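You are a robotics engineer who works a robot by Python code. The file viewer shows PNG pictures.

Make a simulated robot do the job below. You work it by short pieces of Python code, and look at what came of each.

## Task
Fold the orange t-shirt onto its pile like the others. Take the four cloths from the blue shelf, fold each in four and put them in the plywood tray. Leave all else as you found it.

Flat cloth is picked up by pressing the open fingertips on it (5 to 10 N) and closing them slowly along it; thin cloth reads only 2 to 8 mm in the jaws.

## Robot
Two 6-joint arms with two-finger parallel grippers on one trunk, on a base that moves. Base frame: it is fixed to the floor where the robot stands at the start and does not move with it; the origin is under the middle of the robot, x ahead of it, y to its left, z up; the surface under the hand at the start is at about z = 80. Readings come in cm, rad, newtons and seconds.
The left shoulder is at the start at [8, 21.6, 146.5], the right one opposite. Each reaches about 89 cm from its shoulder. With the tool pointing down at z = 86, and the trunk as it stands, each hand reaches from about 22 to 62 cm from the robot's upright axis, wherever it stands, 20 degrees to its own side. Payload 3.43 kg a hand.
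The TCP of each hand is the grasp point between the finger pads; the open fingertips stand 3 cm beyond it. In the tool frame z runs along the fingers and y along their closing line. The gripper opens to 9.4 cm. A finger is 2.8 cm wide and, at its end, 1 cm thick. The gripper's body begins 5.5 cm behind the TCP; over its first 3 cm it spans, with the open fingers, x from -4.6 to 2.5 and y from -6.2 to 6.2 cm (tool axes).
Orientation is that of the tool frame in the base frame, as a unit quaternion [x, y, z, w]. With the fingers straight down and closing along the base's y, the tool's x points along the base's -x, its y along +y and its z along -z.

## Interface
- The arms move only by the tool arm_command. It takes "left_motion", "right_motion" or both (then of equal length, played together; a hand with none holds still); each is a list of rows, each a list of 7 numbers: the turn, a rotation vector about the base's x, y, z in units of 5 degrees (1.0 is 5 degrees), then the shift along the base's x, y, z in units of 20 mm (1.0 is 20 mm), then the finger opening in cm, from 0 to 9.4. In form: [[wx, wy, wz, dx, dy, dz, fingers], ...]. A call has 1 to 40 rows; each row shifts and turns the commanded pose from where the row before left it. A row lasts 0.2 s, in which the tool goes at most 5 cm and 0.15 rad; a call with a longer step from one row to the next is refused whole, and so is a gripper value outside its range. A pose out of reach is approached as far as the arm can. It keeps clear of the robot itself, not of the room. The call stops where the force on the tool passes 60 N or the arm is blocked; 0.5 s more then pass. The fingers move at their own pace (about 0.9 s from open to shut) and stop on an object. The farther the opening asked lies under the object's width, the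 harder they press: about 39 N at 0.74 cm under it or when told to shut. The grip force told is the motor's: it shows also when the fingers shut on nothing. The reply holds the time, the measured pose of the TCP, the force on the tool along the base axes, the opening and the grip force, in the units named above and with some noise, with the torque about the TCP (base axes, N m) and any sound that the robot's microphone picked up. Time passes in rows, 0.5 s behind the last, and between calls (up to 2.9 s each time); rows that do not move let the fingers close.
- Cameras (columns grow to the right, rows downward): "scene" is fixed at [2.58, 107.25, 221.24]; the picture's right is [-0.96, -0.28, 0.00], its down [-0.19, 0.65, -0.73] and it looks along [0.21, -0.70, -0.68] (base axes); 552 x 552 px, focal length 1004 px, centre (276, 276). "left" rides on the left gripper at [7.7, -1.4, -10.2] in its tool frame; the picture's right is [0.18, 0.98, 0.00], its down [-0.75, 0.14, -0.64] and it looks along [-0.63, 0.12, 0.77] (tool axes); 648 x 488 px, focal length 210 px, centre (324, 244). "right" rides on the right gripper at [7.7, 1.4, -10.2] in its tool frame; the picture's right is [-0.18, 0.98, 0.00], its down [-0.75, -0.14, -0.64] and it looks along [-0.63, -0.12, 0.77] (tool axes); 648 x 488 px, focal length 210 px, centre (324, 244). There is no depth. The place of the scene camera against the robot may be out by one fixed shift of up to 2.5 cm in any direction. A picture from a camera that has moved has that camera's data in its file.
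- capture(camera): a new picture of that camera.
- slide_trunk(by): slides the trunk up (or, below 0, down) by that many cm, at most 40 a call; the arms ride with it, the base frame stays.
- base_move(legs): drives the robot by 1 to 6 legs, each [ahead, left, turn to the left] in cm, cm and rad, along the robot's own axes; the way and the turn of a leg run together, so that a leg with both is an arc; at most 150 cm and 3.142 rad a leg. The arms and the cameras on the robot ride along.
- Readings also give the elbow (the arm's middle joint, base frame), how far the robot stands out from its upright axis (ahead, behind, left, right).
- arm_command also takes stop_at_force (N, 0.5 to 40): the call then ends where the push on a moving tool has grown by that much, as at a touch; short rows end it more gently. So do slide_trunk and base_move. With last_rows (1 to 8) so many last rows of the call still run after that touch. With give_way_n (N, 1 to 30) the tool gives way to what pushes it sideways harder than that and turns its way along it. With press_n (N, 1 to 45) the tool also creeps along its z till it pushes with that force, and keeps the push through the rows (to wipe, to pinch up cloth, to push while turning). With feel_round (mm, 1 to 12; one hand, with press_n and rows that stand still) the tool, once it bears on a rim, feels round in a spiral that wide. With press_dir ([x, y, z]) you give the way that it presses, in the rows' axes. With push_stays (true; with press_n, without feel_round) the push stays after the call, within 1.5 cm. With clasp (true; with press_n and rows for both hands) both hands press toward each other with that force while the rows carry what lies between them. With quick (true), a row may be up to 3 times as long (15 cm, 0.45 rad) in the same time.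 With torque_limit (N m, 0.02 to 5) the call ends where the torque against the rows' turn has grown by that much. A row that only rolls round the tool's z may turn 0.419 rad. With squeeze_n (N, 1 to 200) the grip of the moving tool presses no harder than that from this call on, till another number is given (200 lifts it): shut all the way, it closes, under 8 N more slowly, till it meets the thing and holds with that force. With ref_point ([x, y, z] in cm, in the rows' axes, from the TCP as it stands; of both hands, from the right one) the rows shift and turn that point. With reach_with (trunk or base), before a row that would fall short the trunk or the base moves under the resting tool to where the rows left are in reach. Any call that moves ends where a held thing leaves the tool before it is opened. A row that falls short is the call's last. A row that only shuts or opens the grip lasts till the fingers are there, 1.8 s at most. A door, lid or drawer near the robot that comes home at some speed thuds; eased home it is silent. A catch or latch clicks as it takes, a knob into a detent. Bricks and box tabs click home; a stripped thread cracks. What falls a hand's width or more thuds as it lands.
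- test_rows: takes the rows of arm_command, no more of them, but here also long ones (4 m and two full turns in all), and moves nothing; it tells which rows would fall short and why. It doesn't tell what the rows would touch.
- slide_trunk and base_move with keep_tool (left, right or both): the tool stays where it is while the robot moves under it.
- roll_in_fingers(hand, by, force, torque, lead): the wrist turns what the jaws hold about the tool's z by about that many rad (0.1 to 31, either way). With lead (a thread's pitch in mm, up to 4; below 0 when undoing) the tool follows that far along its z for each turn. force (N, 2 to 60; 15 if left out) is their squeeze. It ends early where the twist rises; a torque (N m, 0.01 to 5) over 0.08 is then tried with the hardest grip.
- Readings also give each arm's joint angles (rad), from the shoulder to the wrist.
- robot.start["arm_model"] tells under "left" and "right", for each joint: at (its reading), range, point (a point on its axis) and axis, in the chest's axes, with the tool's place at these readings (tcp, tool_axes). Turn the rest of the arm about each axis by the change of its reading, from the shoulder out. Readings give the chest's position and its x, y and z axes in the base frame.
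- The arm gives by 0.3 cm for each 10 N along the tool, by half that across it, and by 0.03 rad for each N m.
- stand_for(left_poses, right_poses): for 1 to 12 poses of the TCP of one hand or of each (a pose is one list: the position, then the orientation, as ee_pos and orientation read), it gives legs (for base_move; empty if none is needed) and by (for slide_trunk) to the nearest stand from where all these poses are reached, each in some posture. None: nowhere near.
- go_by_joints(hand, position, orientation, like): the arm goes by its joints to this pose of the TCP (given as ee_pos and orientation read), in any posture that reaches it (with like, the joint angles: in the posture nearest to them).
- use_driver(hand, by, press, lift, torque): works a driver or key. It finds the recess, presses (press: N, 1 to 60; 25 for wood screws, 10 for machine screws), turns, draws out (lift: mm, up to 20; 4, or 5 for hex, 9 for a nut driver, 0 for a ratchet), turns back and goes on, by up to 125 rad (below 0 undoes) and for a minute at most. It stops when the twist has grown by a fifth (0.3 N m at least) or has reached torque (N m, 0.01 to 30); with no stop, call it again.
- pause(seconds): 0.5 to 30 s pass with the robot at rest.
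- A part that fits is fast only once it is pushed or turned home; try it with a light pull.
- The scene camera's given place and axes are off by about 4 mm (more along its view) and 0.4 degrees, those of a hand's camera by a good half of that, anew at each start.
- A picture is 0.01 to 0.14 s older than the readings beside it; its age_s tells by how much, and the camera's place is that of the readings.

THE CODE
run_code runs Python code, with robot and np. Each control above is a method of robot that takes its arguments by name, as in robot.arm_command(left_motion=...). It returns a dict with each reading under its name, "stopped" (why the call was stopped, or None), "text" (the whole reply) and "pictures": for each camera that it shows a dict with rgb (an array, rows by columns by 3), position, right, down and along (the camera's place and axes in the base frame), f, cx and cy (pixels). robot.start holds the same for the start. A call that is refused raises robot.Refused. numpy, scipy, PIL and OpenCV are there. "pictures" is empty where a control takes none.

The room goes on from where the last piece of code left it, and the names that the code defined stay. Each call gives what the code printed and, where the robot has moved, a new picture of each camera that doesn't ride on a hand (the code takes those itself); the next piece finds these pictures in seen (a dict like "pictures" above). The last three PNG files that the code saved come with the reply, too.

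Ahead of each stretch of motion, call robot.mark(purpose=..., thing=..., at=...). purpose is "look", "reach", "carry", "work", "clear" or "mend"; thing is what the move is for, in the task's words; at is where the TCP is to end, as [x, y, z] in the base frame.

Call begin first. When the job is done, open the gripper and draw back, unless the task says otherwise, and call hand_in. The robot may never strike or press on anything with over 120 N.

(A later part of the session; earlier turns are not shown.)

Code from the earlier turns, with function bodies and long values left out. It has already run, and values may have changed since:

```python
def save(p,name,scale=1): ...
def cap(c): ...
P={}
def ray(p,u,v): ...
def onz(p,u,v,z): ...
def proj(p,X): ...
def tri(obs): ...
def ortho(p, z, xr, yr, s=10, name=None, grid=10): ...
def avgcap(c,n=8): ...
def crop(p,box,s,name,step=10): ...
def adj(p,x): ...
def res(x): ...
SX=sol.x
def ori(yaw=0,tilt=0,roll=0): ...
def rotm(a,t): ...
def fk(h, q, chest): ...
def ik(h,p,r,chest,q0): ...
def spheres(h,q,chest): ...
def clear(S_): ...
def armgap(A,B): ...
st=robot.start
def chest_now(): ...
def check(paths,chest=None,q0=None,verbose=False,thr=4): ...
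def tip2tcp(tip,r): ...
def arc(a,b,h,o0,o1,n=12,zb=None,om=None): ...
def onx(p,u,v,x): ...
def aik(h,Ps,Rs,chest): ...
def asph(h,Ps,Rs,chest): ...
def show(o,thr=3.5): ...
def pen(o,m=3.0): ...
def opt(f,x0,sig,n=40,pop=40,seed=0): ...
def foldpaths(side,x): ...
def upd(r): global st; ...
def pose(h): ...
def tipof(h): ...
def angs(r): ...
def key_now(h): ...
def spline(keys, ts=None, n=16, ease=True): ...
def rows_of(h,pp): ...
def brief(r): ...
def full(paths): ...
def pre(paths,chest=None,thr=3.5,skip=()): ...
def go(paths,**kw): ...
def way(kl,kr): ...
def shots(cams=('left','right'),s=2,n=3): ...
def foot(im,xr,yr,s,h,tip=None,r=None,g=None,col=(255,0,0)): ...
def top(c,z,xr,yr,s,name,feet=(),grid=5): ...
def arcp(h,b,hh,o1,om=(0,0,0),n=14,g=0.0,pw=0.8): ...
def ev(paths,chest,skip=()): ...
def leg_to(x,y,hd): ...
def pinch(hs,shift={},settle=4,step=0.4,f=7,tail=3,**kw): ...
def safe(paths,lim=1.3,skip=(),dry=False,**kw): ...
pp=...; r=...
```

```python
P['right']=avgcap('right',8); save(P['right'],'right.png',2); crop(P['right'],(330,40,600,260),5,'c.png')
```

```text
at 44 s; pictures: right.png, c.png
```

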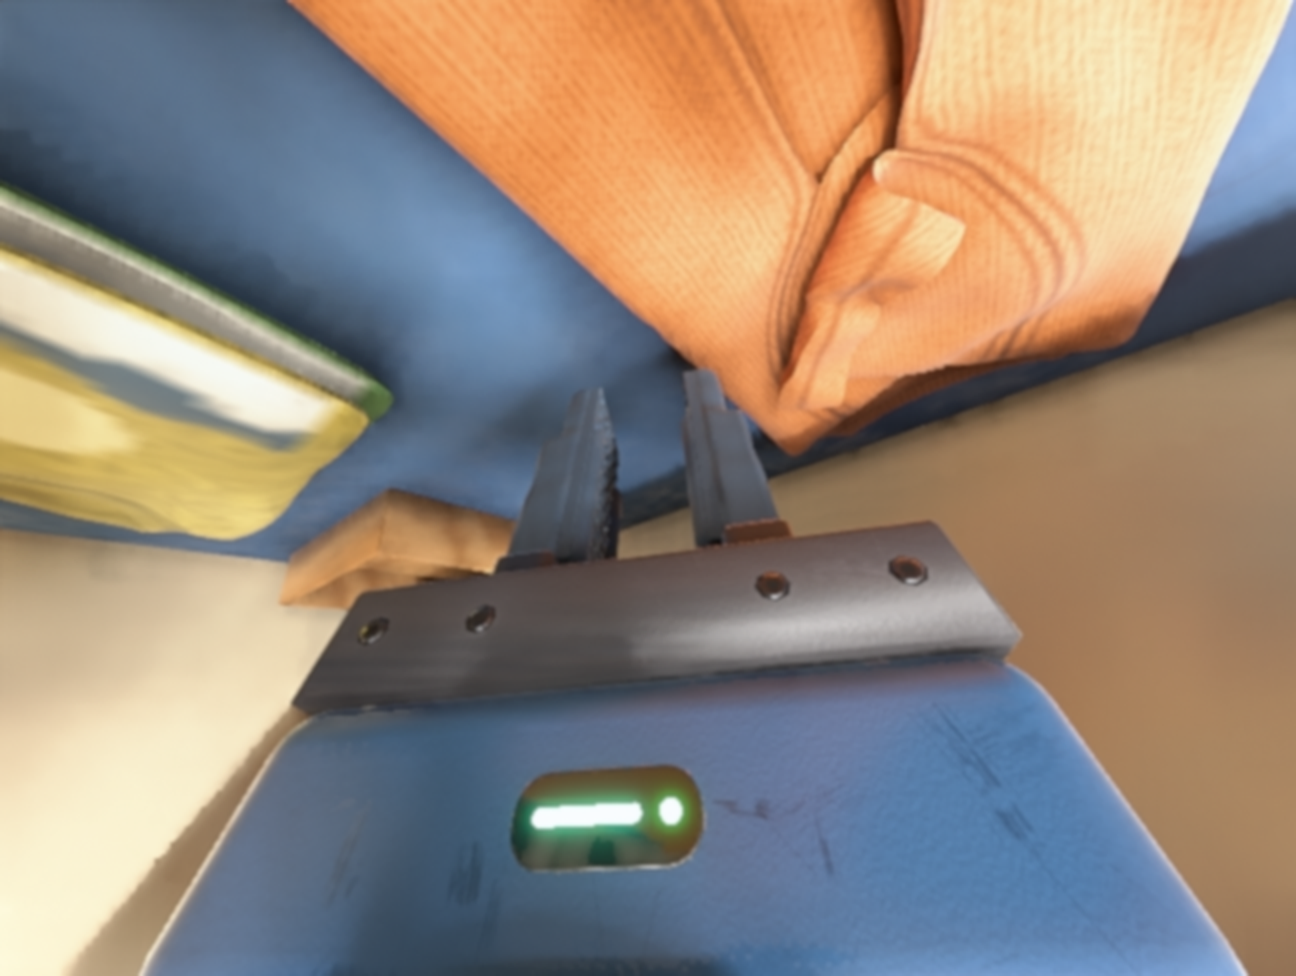

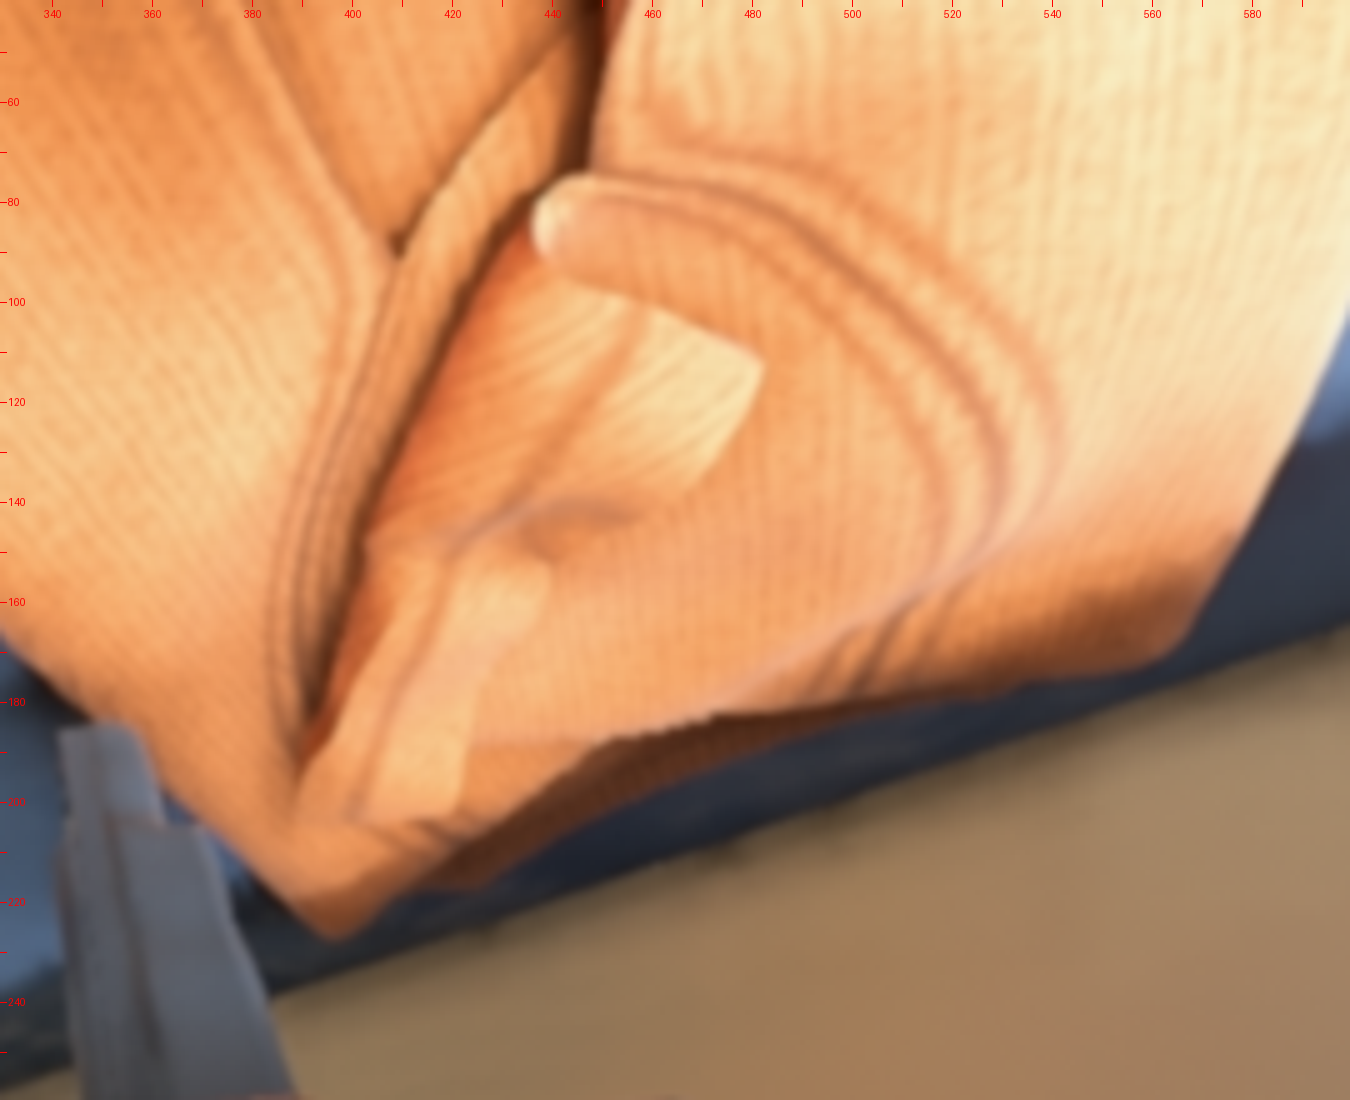

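```python
# true half width of the finger rail, from the hand camera
def totool(h,X): p,r=pose(h); return r.inv().apply(np.array(X)-p)
for u,v in [(187.5,263),(459,294.5),(151.5,317),(489,346)]:
    p,r=pose('left'); o=totool('left',P['left']['position']); d=r.inv().apply(ray(P['left'],u,v))
    print([ (o+d*(z-o[2])/d[2]).round(1) for z in (-5.5,-6.5)], (o+d*(2.5-o[0])/d[0]).round(1))
def halfp(x,n=12):
    out={}
    for h,s,y,k in [('left',-1,23.3,0),('right',1,11.3,7)]:
        yw,t0,t1,t2,t3,yw2,ro=x[k:k+7]
        out[h]=spline([[57.3,y,80.5,yw,t0,6*s,0],[51,y,86,yw,t1,6*s,0],[39,y,91.5,(yw+yw2)/2,t2,(6*s+ro)/2,0],[31,y,87.5,yw2,(t2+t3)/2,ro,0],[24.5,y,82.5,yw2,t3,ro,0]],[0,.2,.5,.77,1],n=n,ease=False)
    return out
nom=np.array([-10,18,33,35,25,-10,-8, 10,18,33,35,25,10,8]); w=np.array([15,6,12,15,20,15,10]*2)
for ch in [chest_now(),(-5,9,136,0.15),(-6,10,136,0.05),(-8,10,136,0.1)]:
    f=lambda x: pen(ev(halfp(x),ch))+(((x-nom)/w)**2).sum()
    b=opt(f,nom,w*0.7,n=25); print(np.round(ch,2),round(b[0],1),b[1].round(0)); show(ev(halfp(b[1]),ch))
```

```text
[array([ 2.2, -4.7, -5.5]), array([ 3.4, -4. , -6.5])] [ 2.5 -4.6 -5.7]
[array([ 2.4,  4.6, -5.5]), array([ 3.5,  3.3, -6.5])] [ 2.5  4.5 -5.6]
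[array([-1.4, -6.9, -5.5]), array([ 0.5, -5.7, -6.5])] [ 2.5 -4.5 -7.5]
[array([-1. ,  8.4, -5.5]), array([ 0.8,  6.3, -6.5])] [ 2.5  4.4 -7.4]
[ -0.94   7.08 136.02   0.25] 1.5 [-12.  17.  42.  35.  27.  -8.  -9.  12.  18.  42.  38.  21.   7.   7.]
{'l:dq': (3.4, 0, ''), 'l:shelf': (3.2, 3, 'ball'), 'l:back': (3.1, 0, 'body'), 'r:shelf': (2.9, 3, 'ball'), 'r:back': (3.3, 0, 'body'), 'arms': (2.6, 0, 'body/body')}
[ -5.     9.   136.     0.15] 1.5 [-13.  18.  42.  36.  27.  -8. -10.  11.  18.  41.  39.  27.   6.   6.]
{'l:dq': (3.0, 0, ''), 'l:shelf': (3.1, 3, 'ball'), 'l:back': (3.2, 0, 'body'), 'r:shelf': (2.7, 3, 'ball'), 'r:back': (3.3, 0, 'body'), 'arms': (2.7, 0, 'body/body')}
[-6.00e+00  1.00e+01  1.36e+02  5.00e-02] 1.5 [-10.  18.  42.  35.  27. -12.  -7.  13.  17.  40.  37.  27.   7.   7.]
{'l:dq': (3.4, 0, ''), 'l:shelf': (3.0, 3, 'ball'), 'l:back': (3.3, 0, 'body'), 'r:dq': (3.2, 0, ''), 'r:shelf': (2.5, 3, 'ball'), 'r:back': (3.1, 0, 'body'), 'arms': (2.6, 0, 'body/body')}
[-8.00e+00  1.00e+01  1.36e+02  1.00e-01] 1.6 [-11.  19.  42.  35.  24. -10. -10.  11.  18.  41.  37.  24.   6.   6.]
{'l:dq': (2.6, 0, ''), 'l:shelf': (3.0, 3, 'ball'), 'l:back': (3.4, 0, 'body'), 'r:dq': (3.2, 0, ''), 'r:shelf': (2.7, 3, 'ball'), 'r:back': (3.4, 0, 'body'), 'arms': (2.6, 0, 'body/body')}
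at 44 s; pictures: none, as the robot has not moved
```

```python
TS=[(0,0,-16,3.8),(0,0,-13.5,3.8)]+[(x,y,z,1.6) for y in [-3.4,0,3.4] for x in [-1,1.] for z in [-7,-10.5]]+[(-3.1,y,z,1.6) for y in [-1.5,1.5] for z in [-7,-10.5]]
robot.mark(purpose='reach',thing='orange t-shirt: both shoulders',at=[56,11.3,85.4])
pp={'left':spline([key_now('left'),[32,20,85.2,-6,22,-7,3.0],[46,23,84.6,-8,32,-6,3.4],[56.5,23.4,82.8,-8,22,-6,3.4]],[0,.32,.68,1],n=16),
    'right':spline([key_now('right'),[48,8.5,84.3,-15,30,3,3.0],[53,10,83.8,0,28,6,3.4],[56.5,11.2,82.8,8,22,6,3.4]],[0,.32,.68,1],n=16)}
r=safe(pp)
shots(); top('left',80.5,(42,65),(2,34),36,'a.png',['left','right']); top('right',80.5,(42,65),(2,34),36,'b.png',['left','right']); save(P['left'],'left.png',2)
```

```text
{'l:shelf': (2.5, 16, 'ball'), 'r:shelf': (1.8, 0, 'ball'), 'arms': (3.2, 0, 'body/fore')}
   left rows 16 max step 3.34 0.071
   right rows 16 max step 1.31 0.073
t 47.5 stopped: None chest [ -0.97   7.08 136.02   0.25]
  left tip [56.51 23.38 82.75] ang [-8.3 22.3 -6.2] F [-0.9, 0.5, 0.2] gap 3.48 grip 0.1
  right tip [56.49 11.2  82.82] ang [ 7.9 22.2  5.8] F [1.6, -0.9, -0.8] gap 3.36 grip 0.0
  >> left joints allow a turn about the tool's z of: [2.793, -2.967]
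  >> right joints allow a turn about the tool's z of: [2.618, -3.316]
at 47 s; pictures: scene, a.png, b.png, left.png
```

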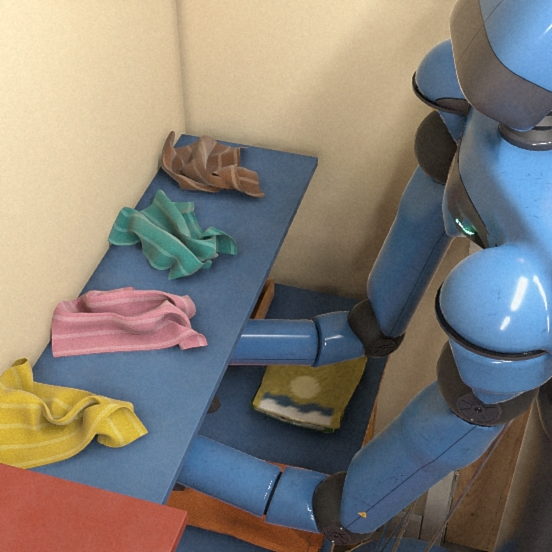

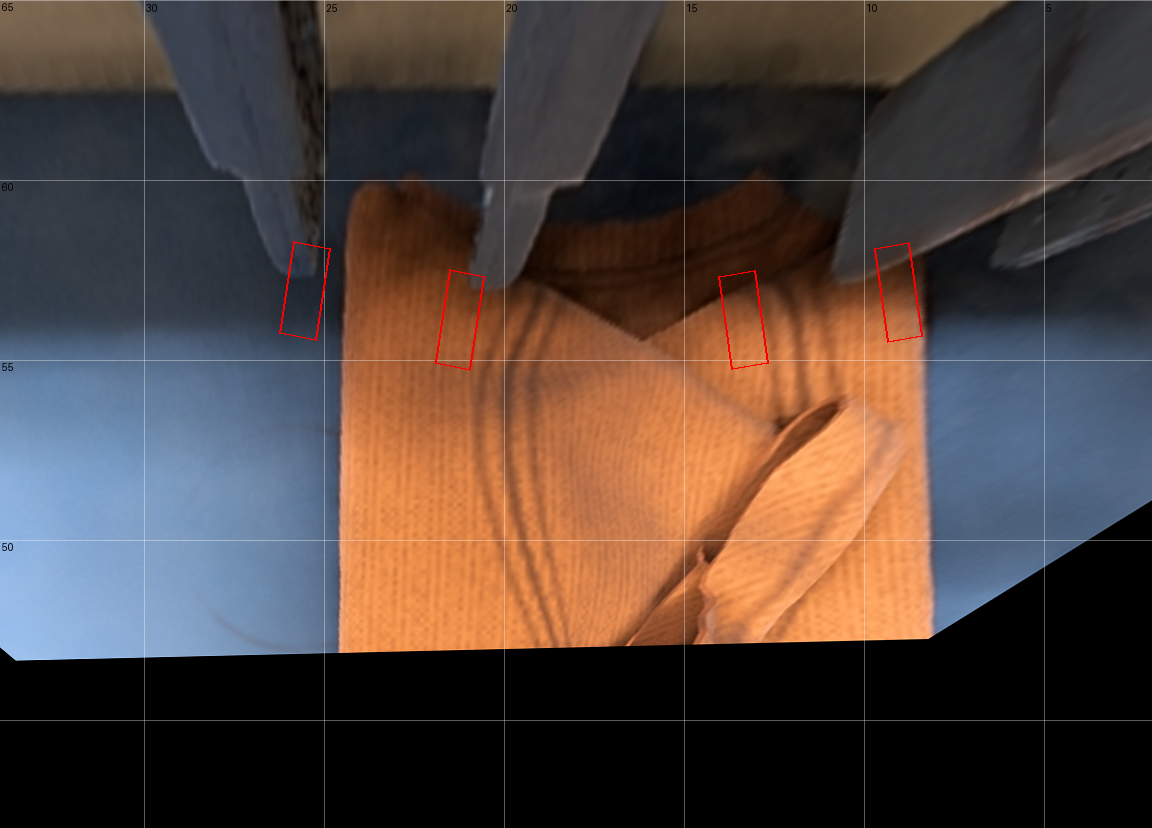

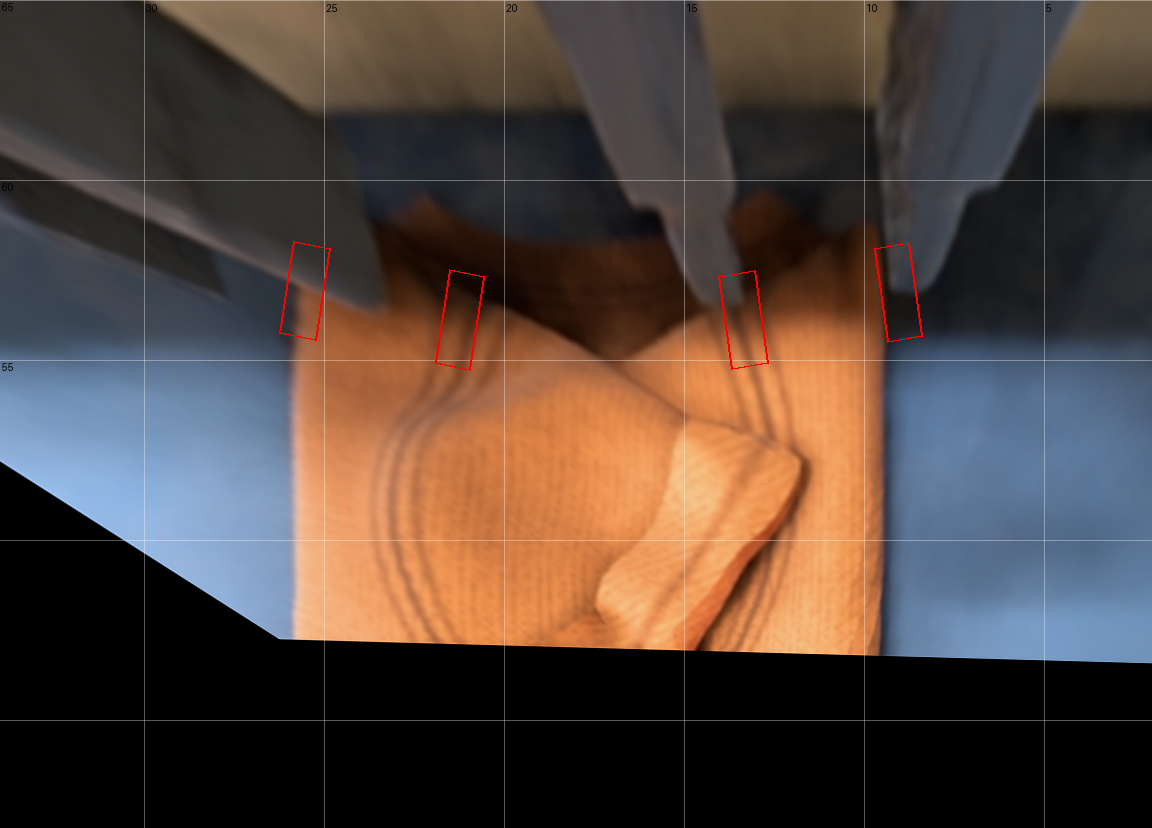

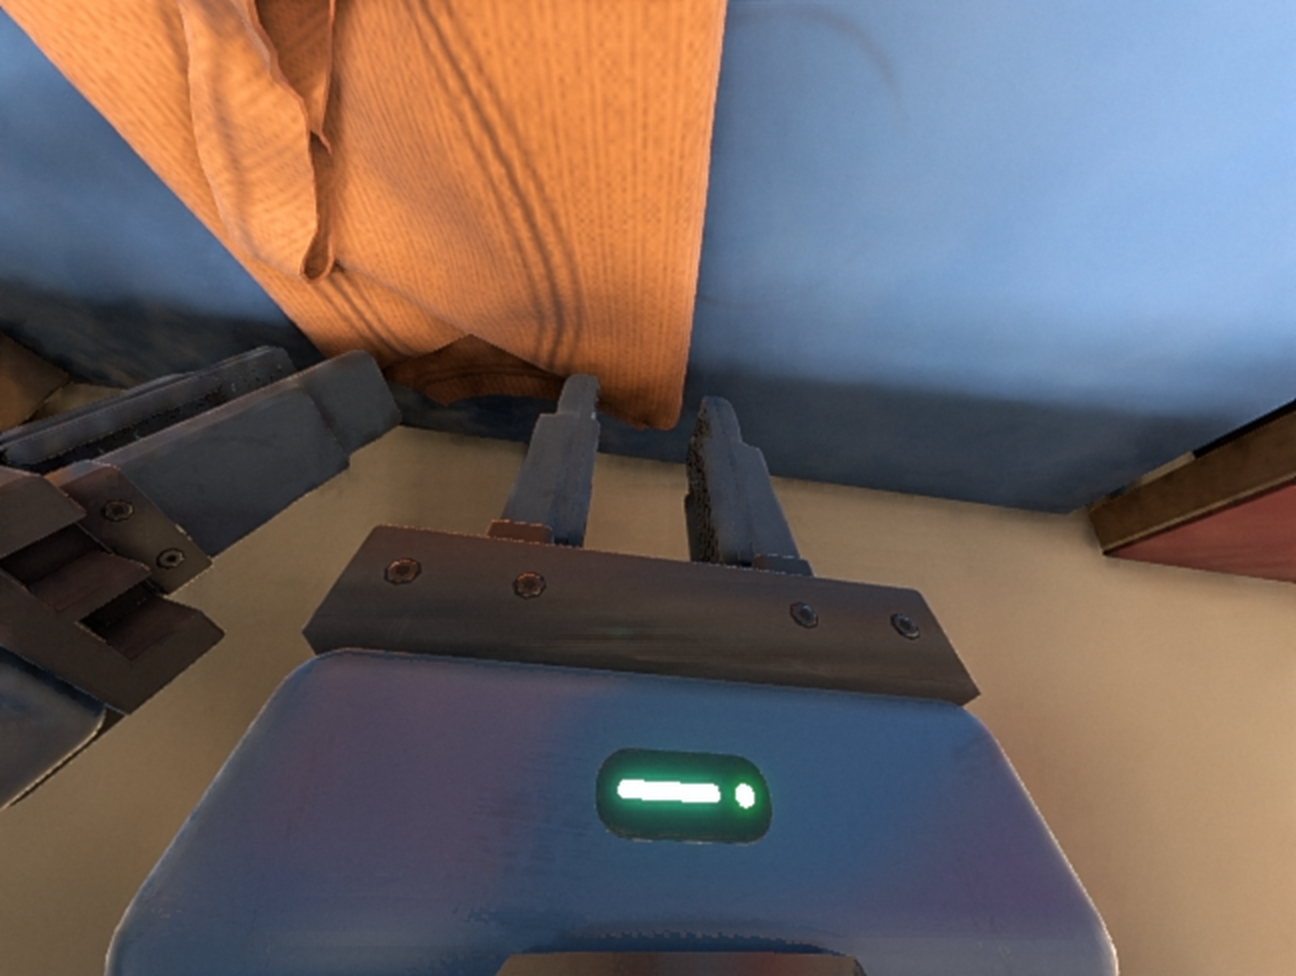

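```python
pp={'left':spline([key_now('left'),[57.3,23.0,81.6,-6,13,-6,3.4],[57.4,23.0,80.65,-6,11,-6,3.4]],[0,.6,1],n=5),
    'right':spline([key_now('right'),[57.0,10.9,81.6,6,13,6,3.4],[57.1,10.9,80.65,6,11,6,3.4]],[0,.6,1],n=5)}
r=safe(pp)
if r: r=pinch(['left','right'],{'left':[-0.1,-1.1,0],'right':[-0.1,1.1,0]},press_dir=[0,0,-1],f=7)
shots(); crop(P['left'],(150,110,400,260),5,'a.png'); crop(P['right'],(250,110,500,260),5,'b.png')
```

```text
{'l:shelf': (2.4, 2, 'ball'), 'l:back': (2.2, 5, 'body'), 'r:shelf': (2.4, 2, 'ball'), 'r:back': (2.5, 5, 'body')}
   left rows 5 max step 0.67 0.07
   right rows 5 max step 0.59 0.068
t 48.8 stopped: None chest [ -0.94   7.08 136.02   0.25]
  left tip [57.45 22.98 80.69] ang [-5.9 11.  -5.8] F [-1.7, 0.8, 1.5] gap 3.48 grip 0.1
  right tip [57.11 10.9  80.59] ang [ 6.4 10.8  5.9] F [1.2, -1.1, -0.5] gap 3.36 grip 0.1
  >> left joints allow a turn about the tool's z of: [2.967, -2.967]
  >> right joints allow a turn about the tool's z of: [2.618, -3.316]
t 51.8 stopped: None chest [ -1.15   7.07 136.02   0.25]
  left tip [57.33 21.9  80.56] ang [-5.9 11.  -6.1] F [-0.8, 2.8, 8.5] gap 0.39 grip 27.4
  right tip [57.03 12.04 80.53] ang [ 6.1 10.9  6.3] F [-0.6, -0.1, 6.4] gap 0.42 grip 30.3
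  >> left joints allow a turn about the tool's z of: [2.967, -2.967]
  >> right joints allow a turn about the tool's z of: [2.618, -3.316]
at 52 s; pictures: scene, right.png, a.png, b.png
```

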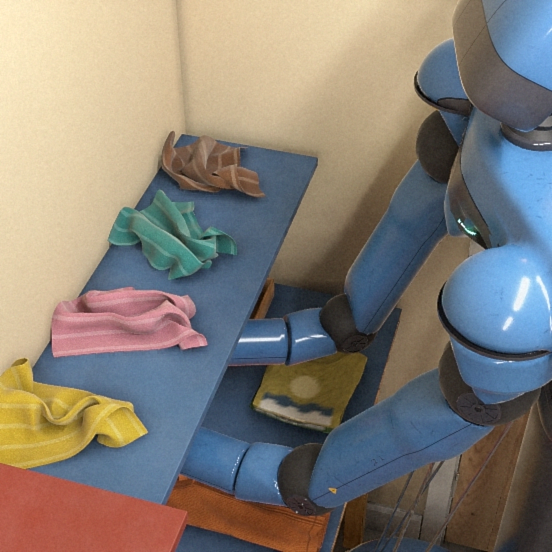

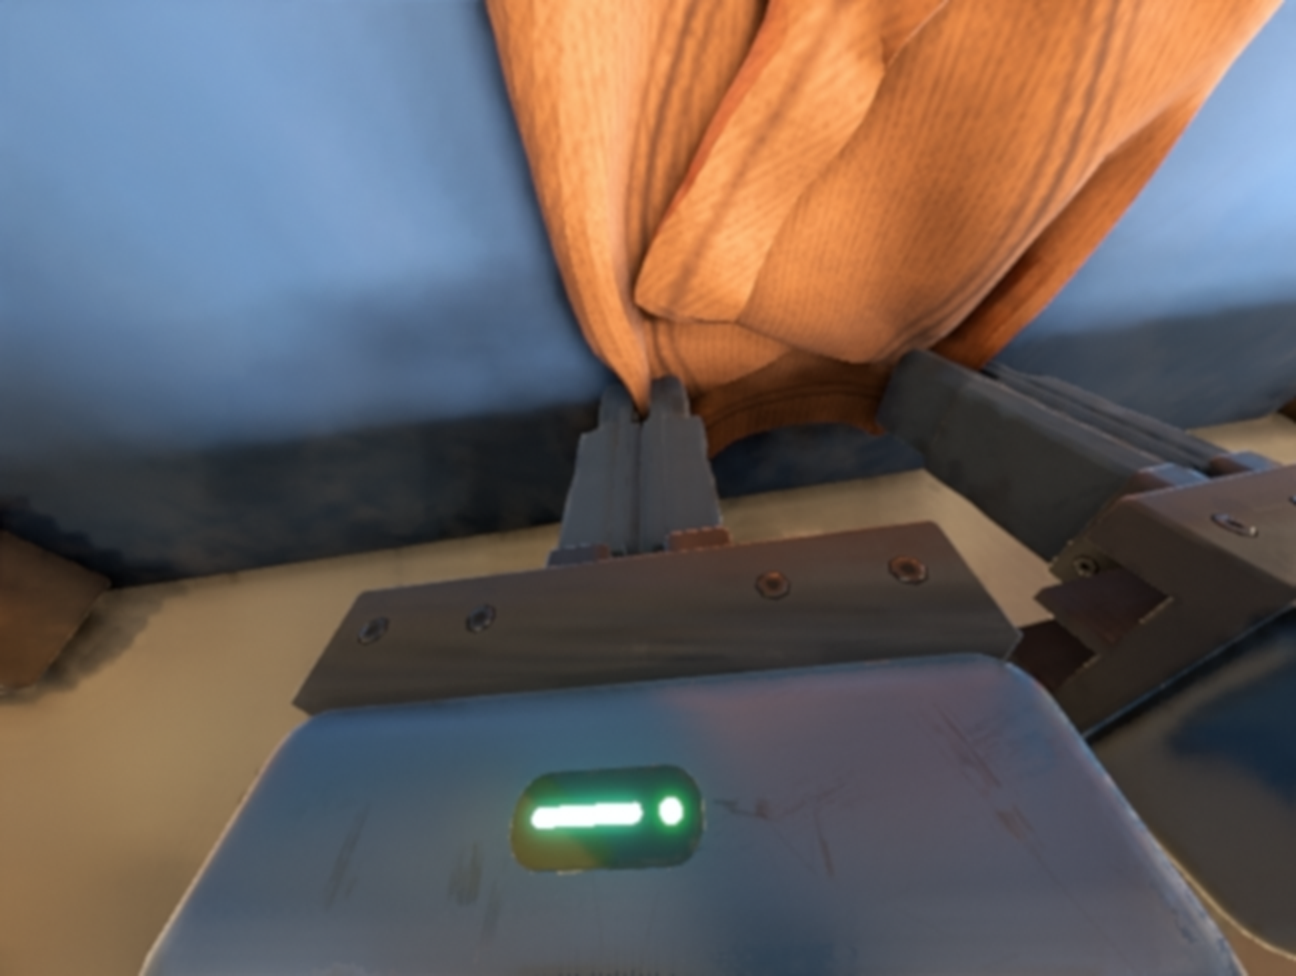

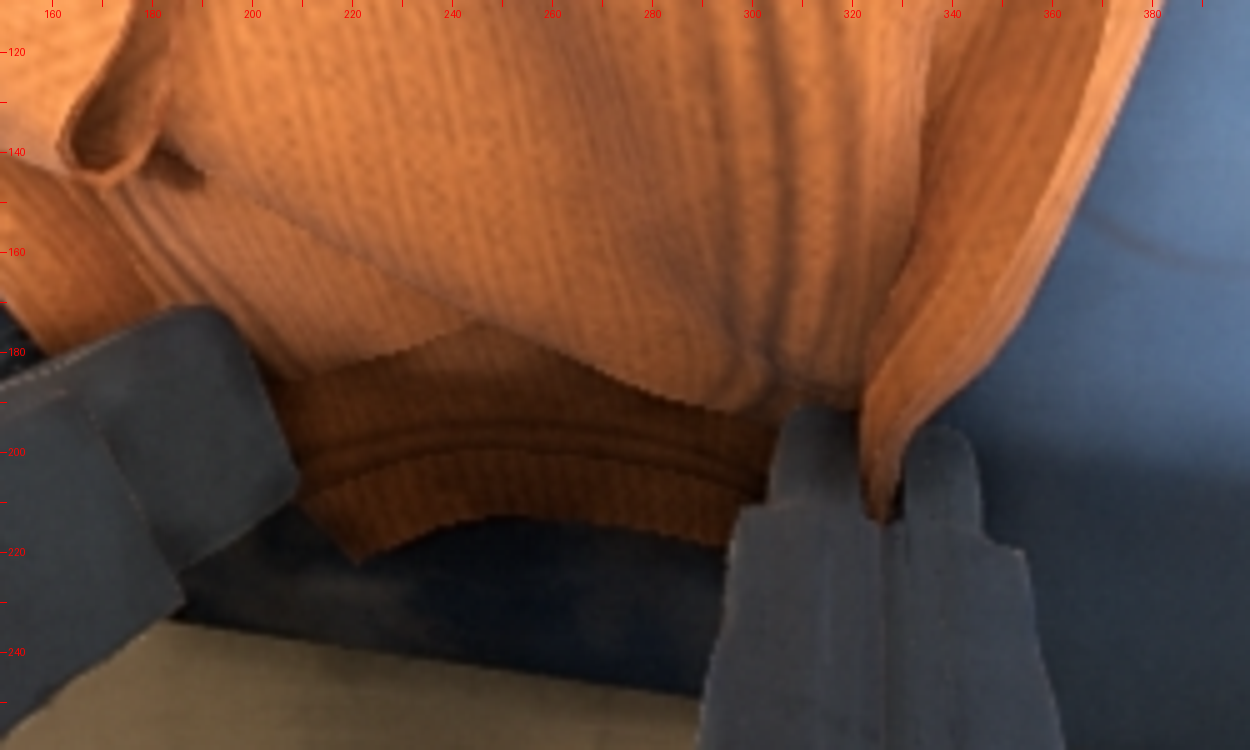

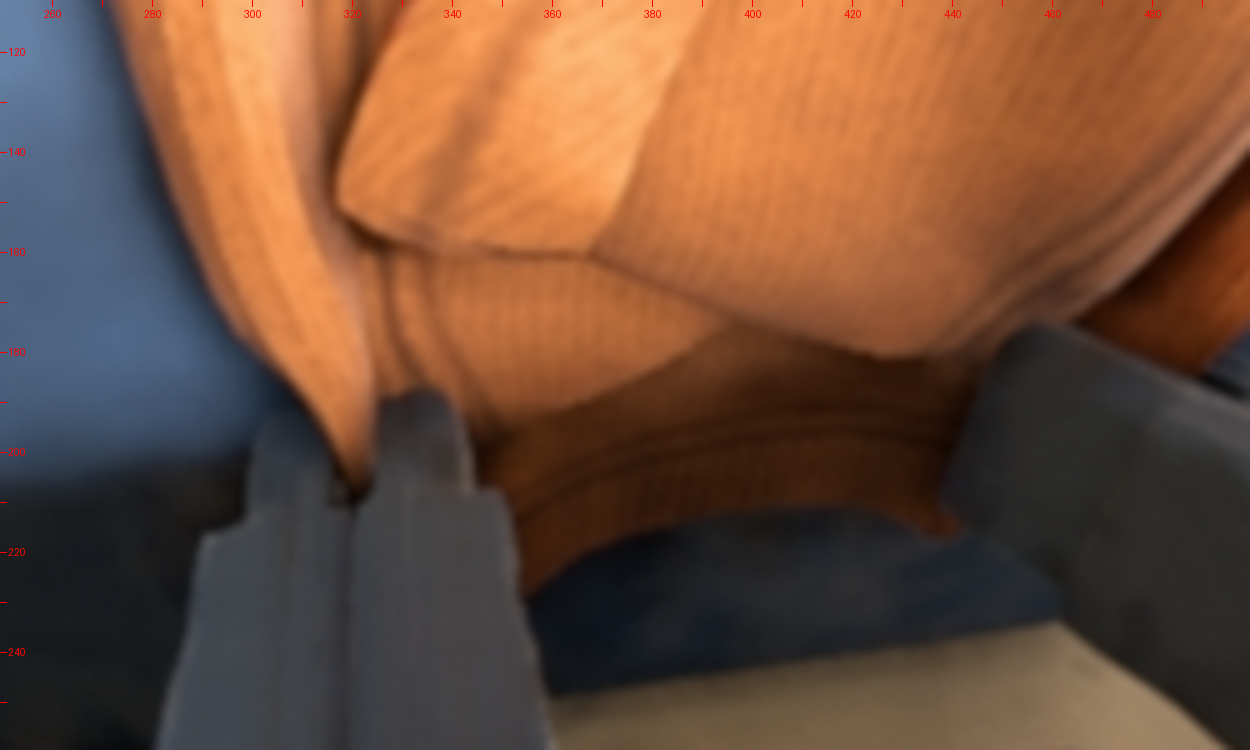

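```python
def half(tl=20,tr=18):
    out={}
    for h,s,y,te in [('left',-1,22.2,tl),('right',1,11.7,tr)]:
        k=key_now(h)
        out[h]=spline([k,[55.5,k[1],82.8,8*s,24,7*s,0],[50.5,k[1],86.6,11*s,41,7*s,0],[39,y,92.5,11*s,37,8*s,0],[31,y,88.8,9*s,30,9*s,0],[25.3,y,83.4,8*s,te,9*s,0]],[0,.1,.24,.52,.78,1],n=26)
    return out
pp=half()
robot.mark(purpose='work',thing='orange t-shirt: fold in half',at=pp['right'][-1][0].round(1).tolist())
r=safe(pp)
if r: shots(['scene','left','right']); top('left',81,(15,45),(0,35),32,'a.png',['left','right']); save(P['left'],'left.png',2); save(P['right'],'right.png',2)
```

```text
{'l:shelf': (2.4, 9, 'ball'), 'l:back': (2.2, 0, 'body'), 'r:shelf': (2.4, 9, 'ball'), 'r:back': (2.5, 0, 'body'), 'arms': (2.3, 0, 'body/body')}
   left rows 26 max step 2.46 0.106
   right rows 26 max step 2.46 0.106
t 58.0 stopped: None chest [ -0.98   7.08 136.02   0.25]
  left tip [25.34 22.2  82.99] ang [-8.  19.8 -8.7] F [2.1, -0.3, 2.3] gap 0.36 grip 27.1
  right tip [25.34 11.7  83.  ] ang [ 8.4 17.9  8.4] F [1.6, 0.1, -1.5] gap 0.42 grip 30.3
  >> left joints allow a turn about the tool's z of: [2.967, -2.967]
  >> right joints allow a turn about the tool's z of: [1.92, -4.014]
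at 59 s; pictures: scene, a.png, left.png, right.png
```

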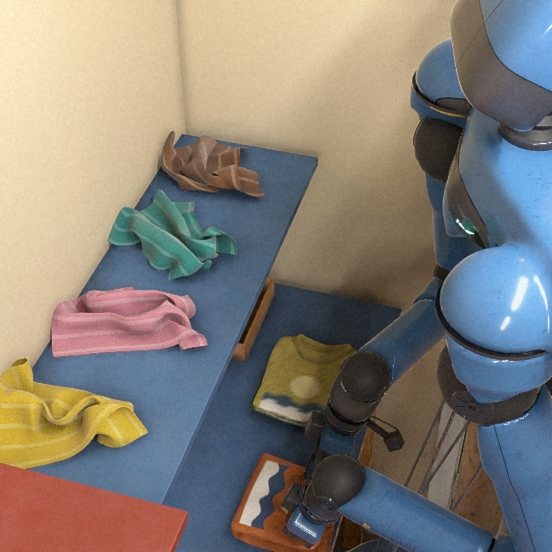

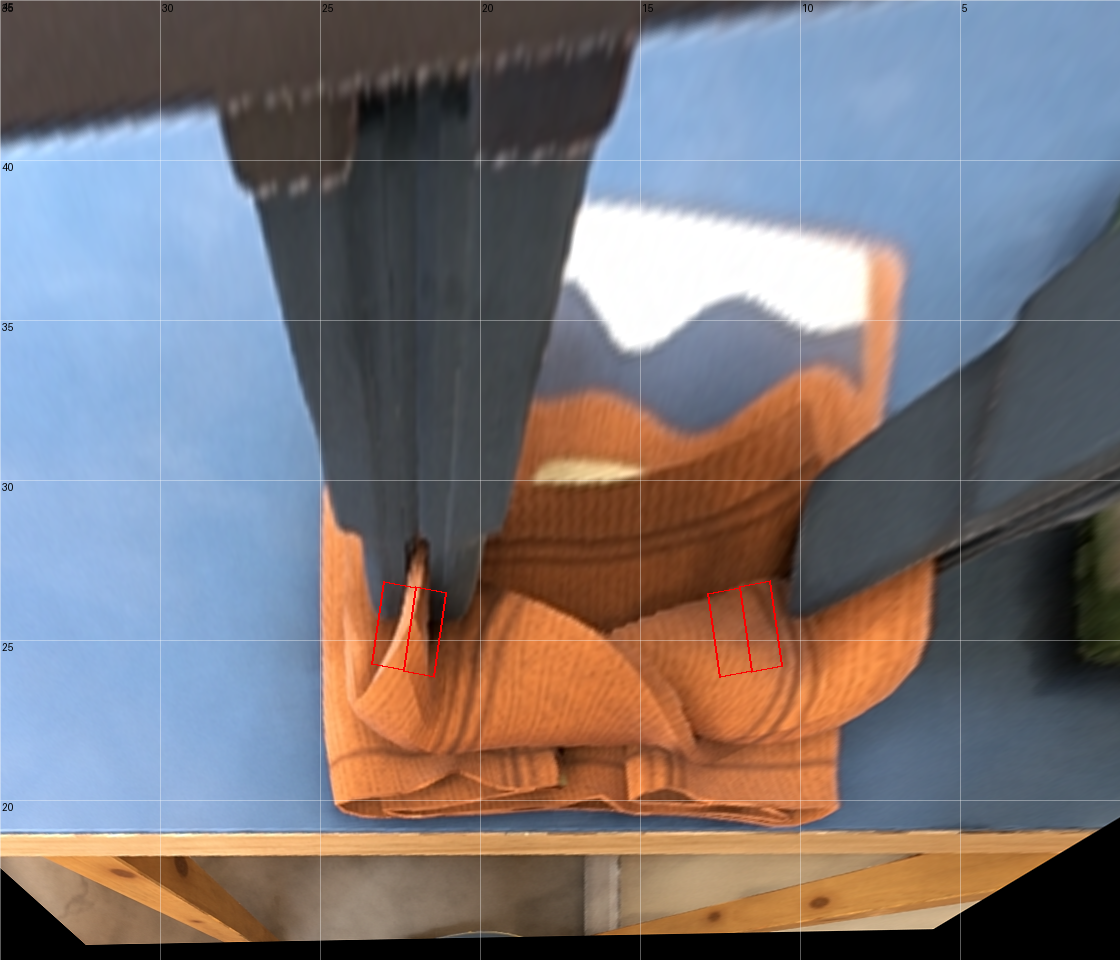

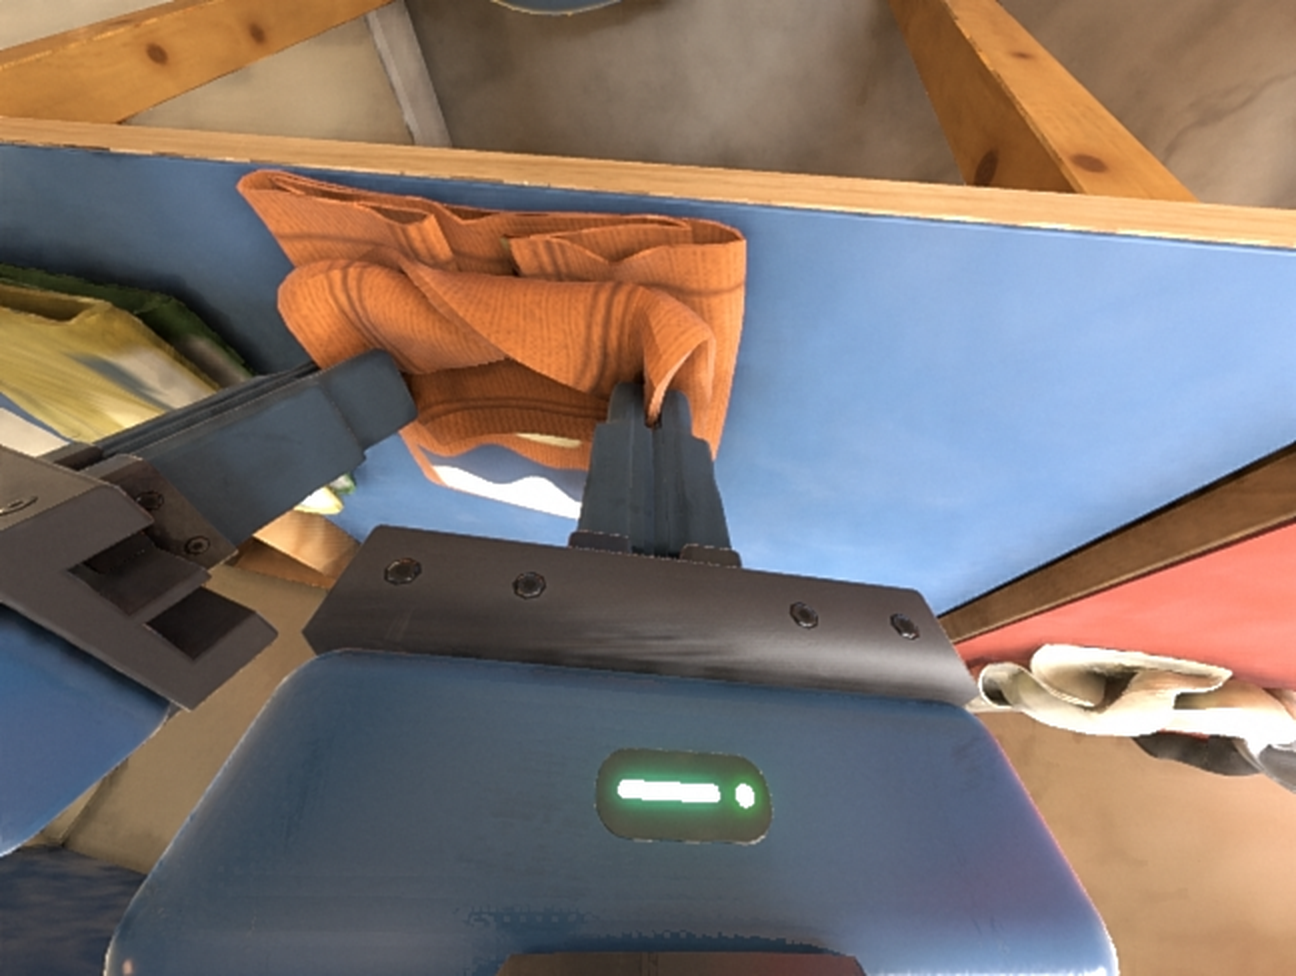

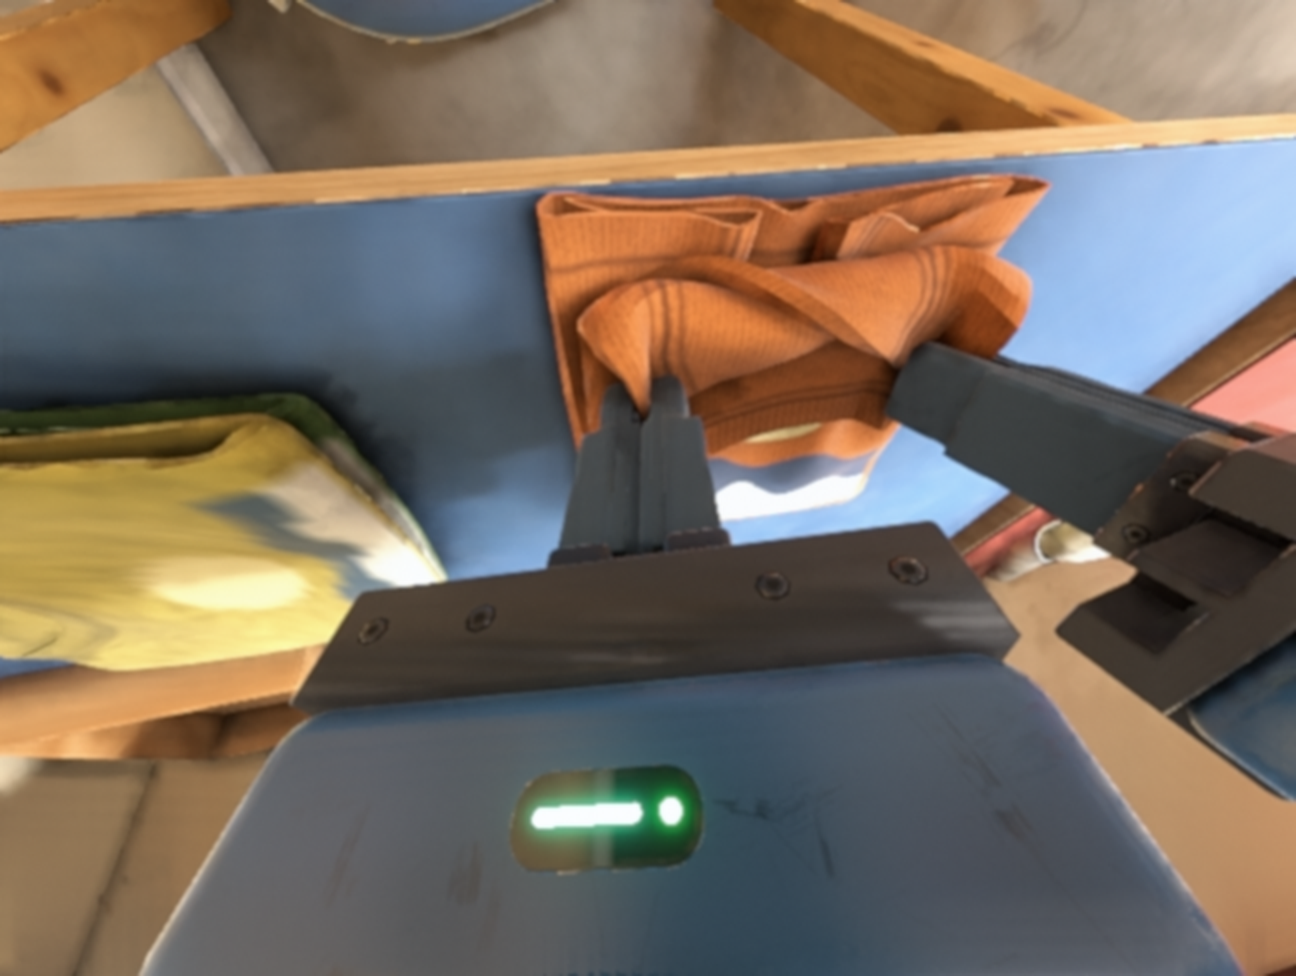

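```python
P['scene']=adj(avgcap('scene',8),SX)
top('scene',81.3,(15,48),(-25,32),22,'a.png'); top('right',81.3,(15,45),(-5,35),30,'b.png'); crop(P['scene'],(215,435,345,552),8,'c.png')
```

```text
at 59 s; pictures: a.png, b.png, c.png
```

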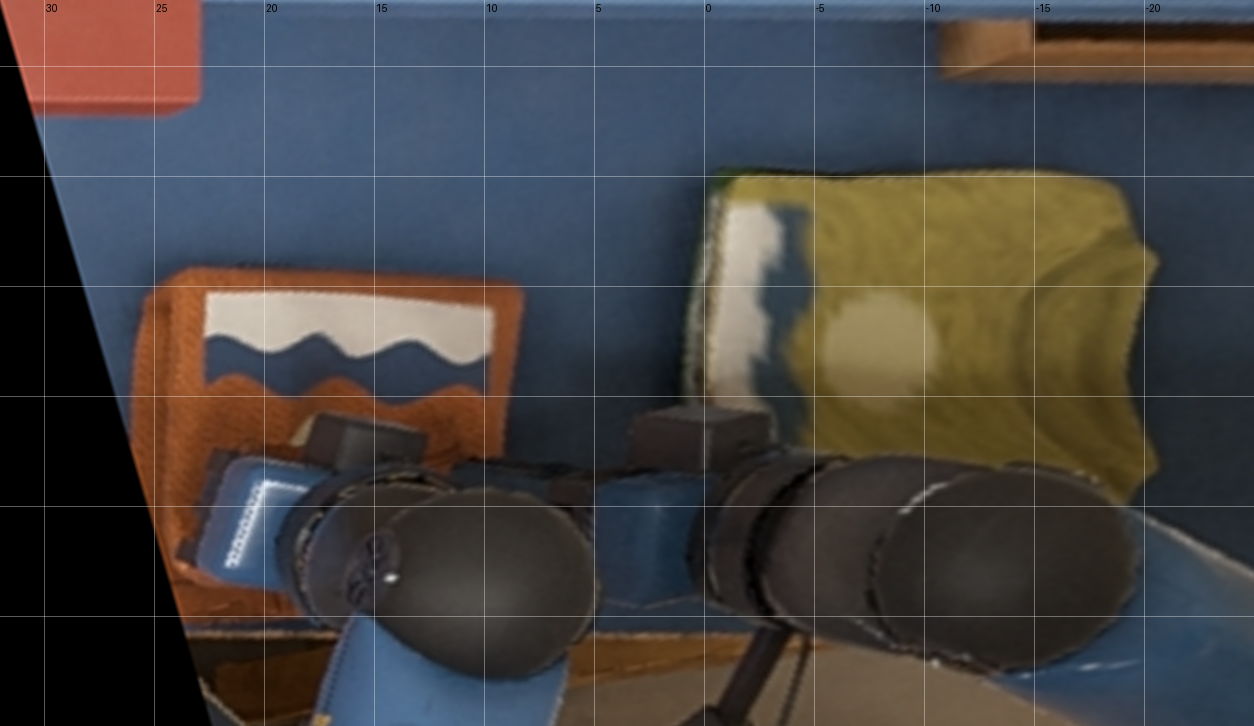

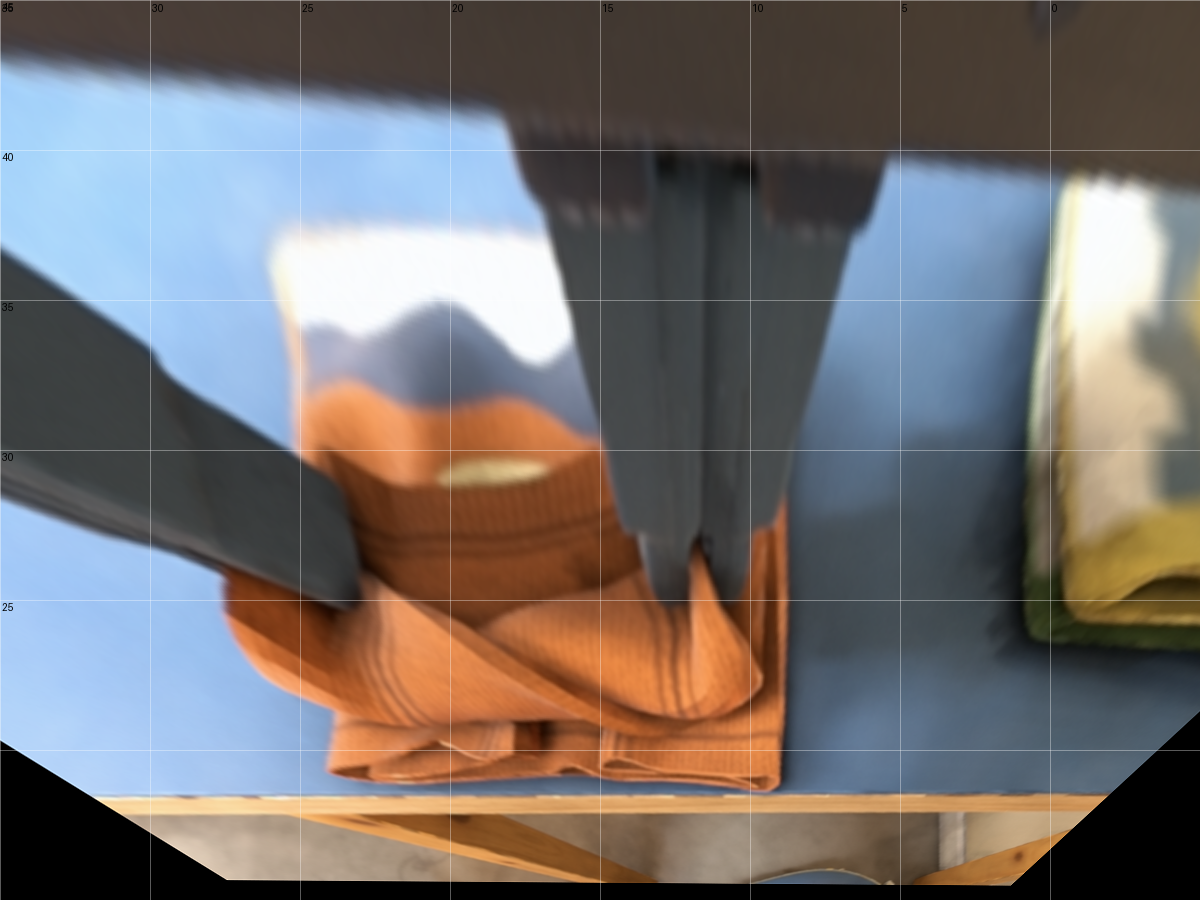

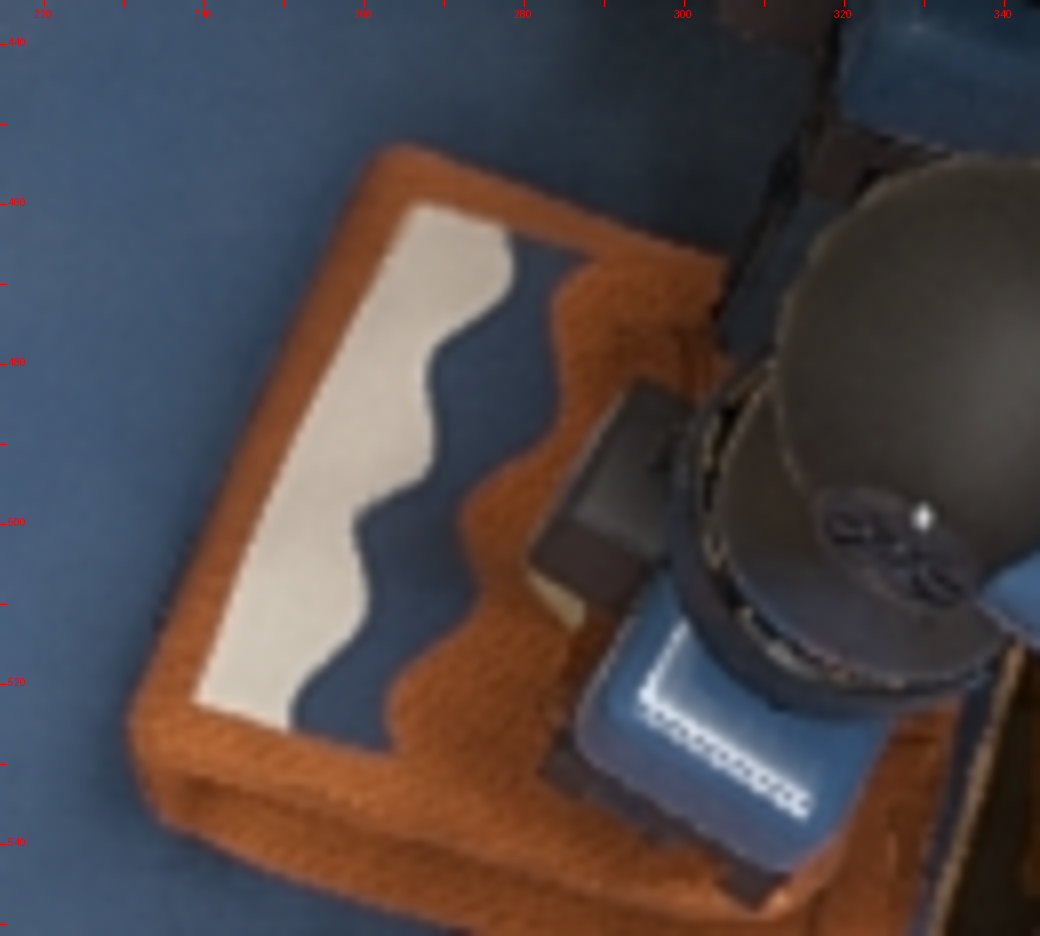

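```python
def half2():
    out={}
    for h,s,y,te in [('left',-1,22.2,38),('right',1,11.7,38)]:
        k=key_now(h)
        out[h]=spline([k,[30,y,88,9*s,28,9*s,0],[38,y,92,10*s,37,8*s,0],[33.2,y,88.3,9*s,40,9*s,0],[28.4,y,84.0,9*s,te,9*s,0]],[0,.22,.5,.75,1],n=20)
    return out
pp=half2()
robot.mark(purpose='mend',thing='orange t-shirt: set the half fold right',at=pp['right'][-1][0].round(1).tolist())
r=safe(pp)
if r:
    shots(['scene','left','right']); top('scene',81.3,(15,48),(-25,32),22,'a.png'); save(P['left'],'left.png',2); save(P['right'],'right.png',2)
```

```text
{'r:side': (3.5, 20, 'upper')}
   left rows 20 max step 2.49 0.04
   right rows 20 max step 2.49 0.04
right hand would fall short: row 18, 19, 20 (row 18: the arm would meet the robot's body; short by 1.0 cm and 0.0 rad; no clear posture reaches the last pose from here; it does with the base 0.0 cm ahead and 10.0 to the left; it does with the tool turned by [-0.07, 0.244, 0.035] rad about the base axes; with reach_with the robot looks for a place from which the rows are in reach)
NOT RUN {'test': 1}
at 59 s; pictures: scene
```

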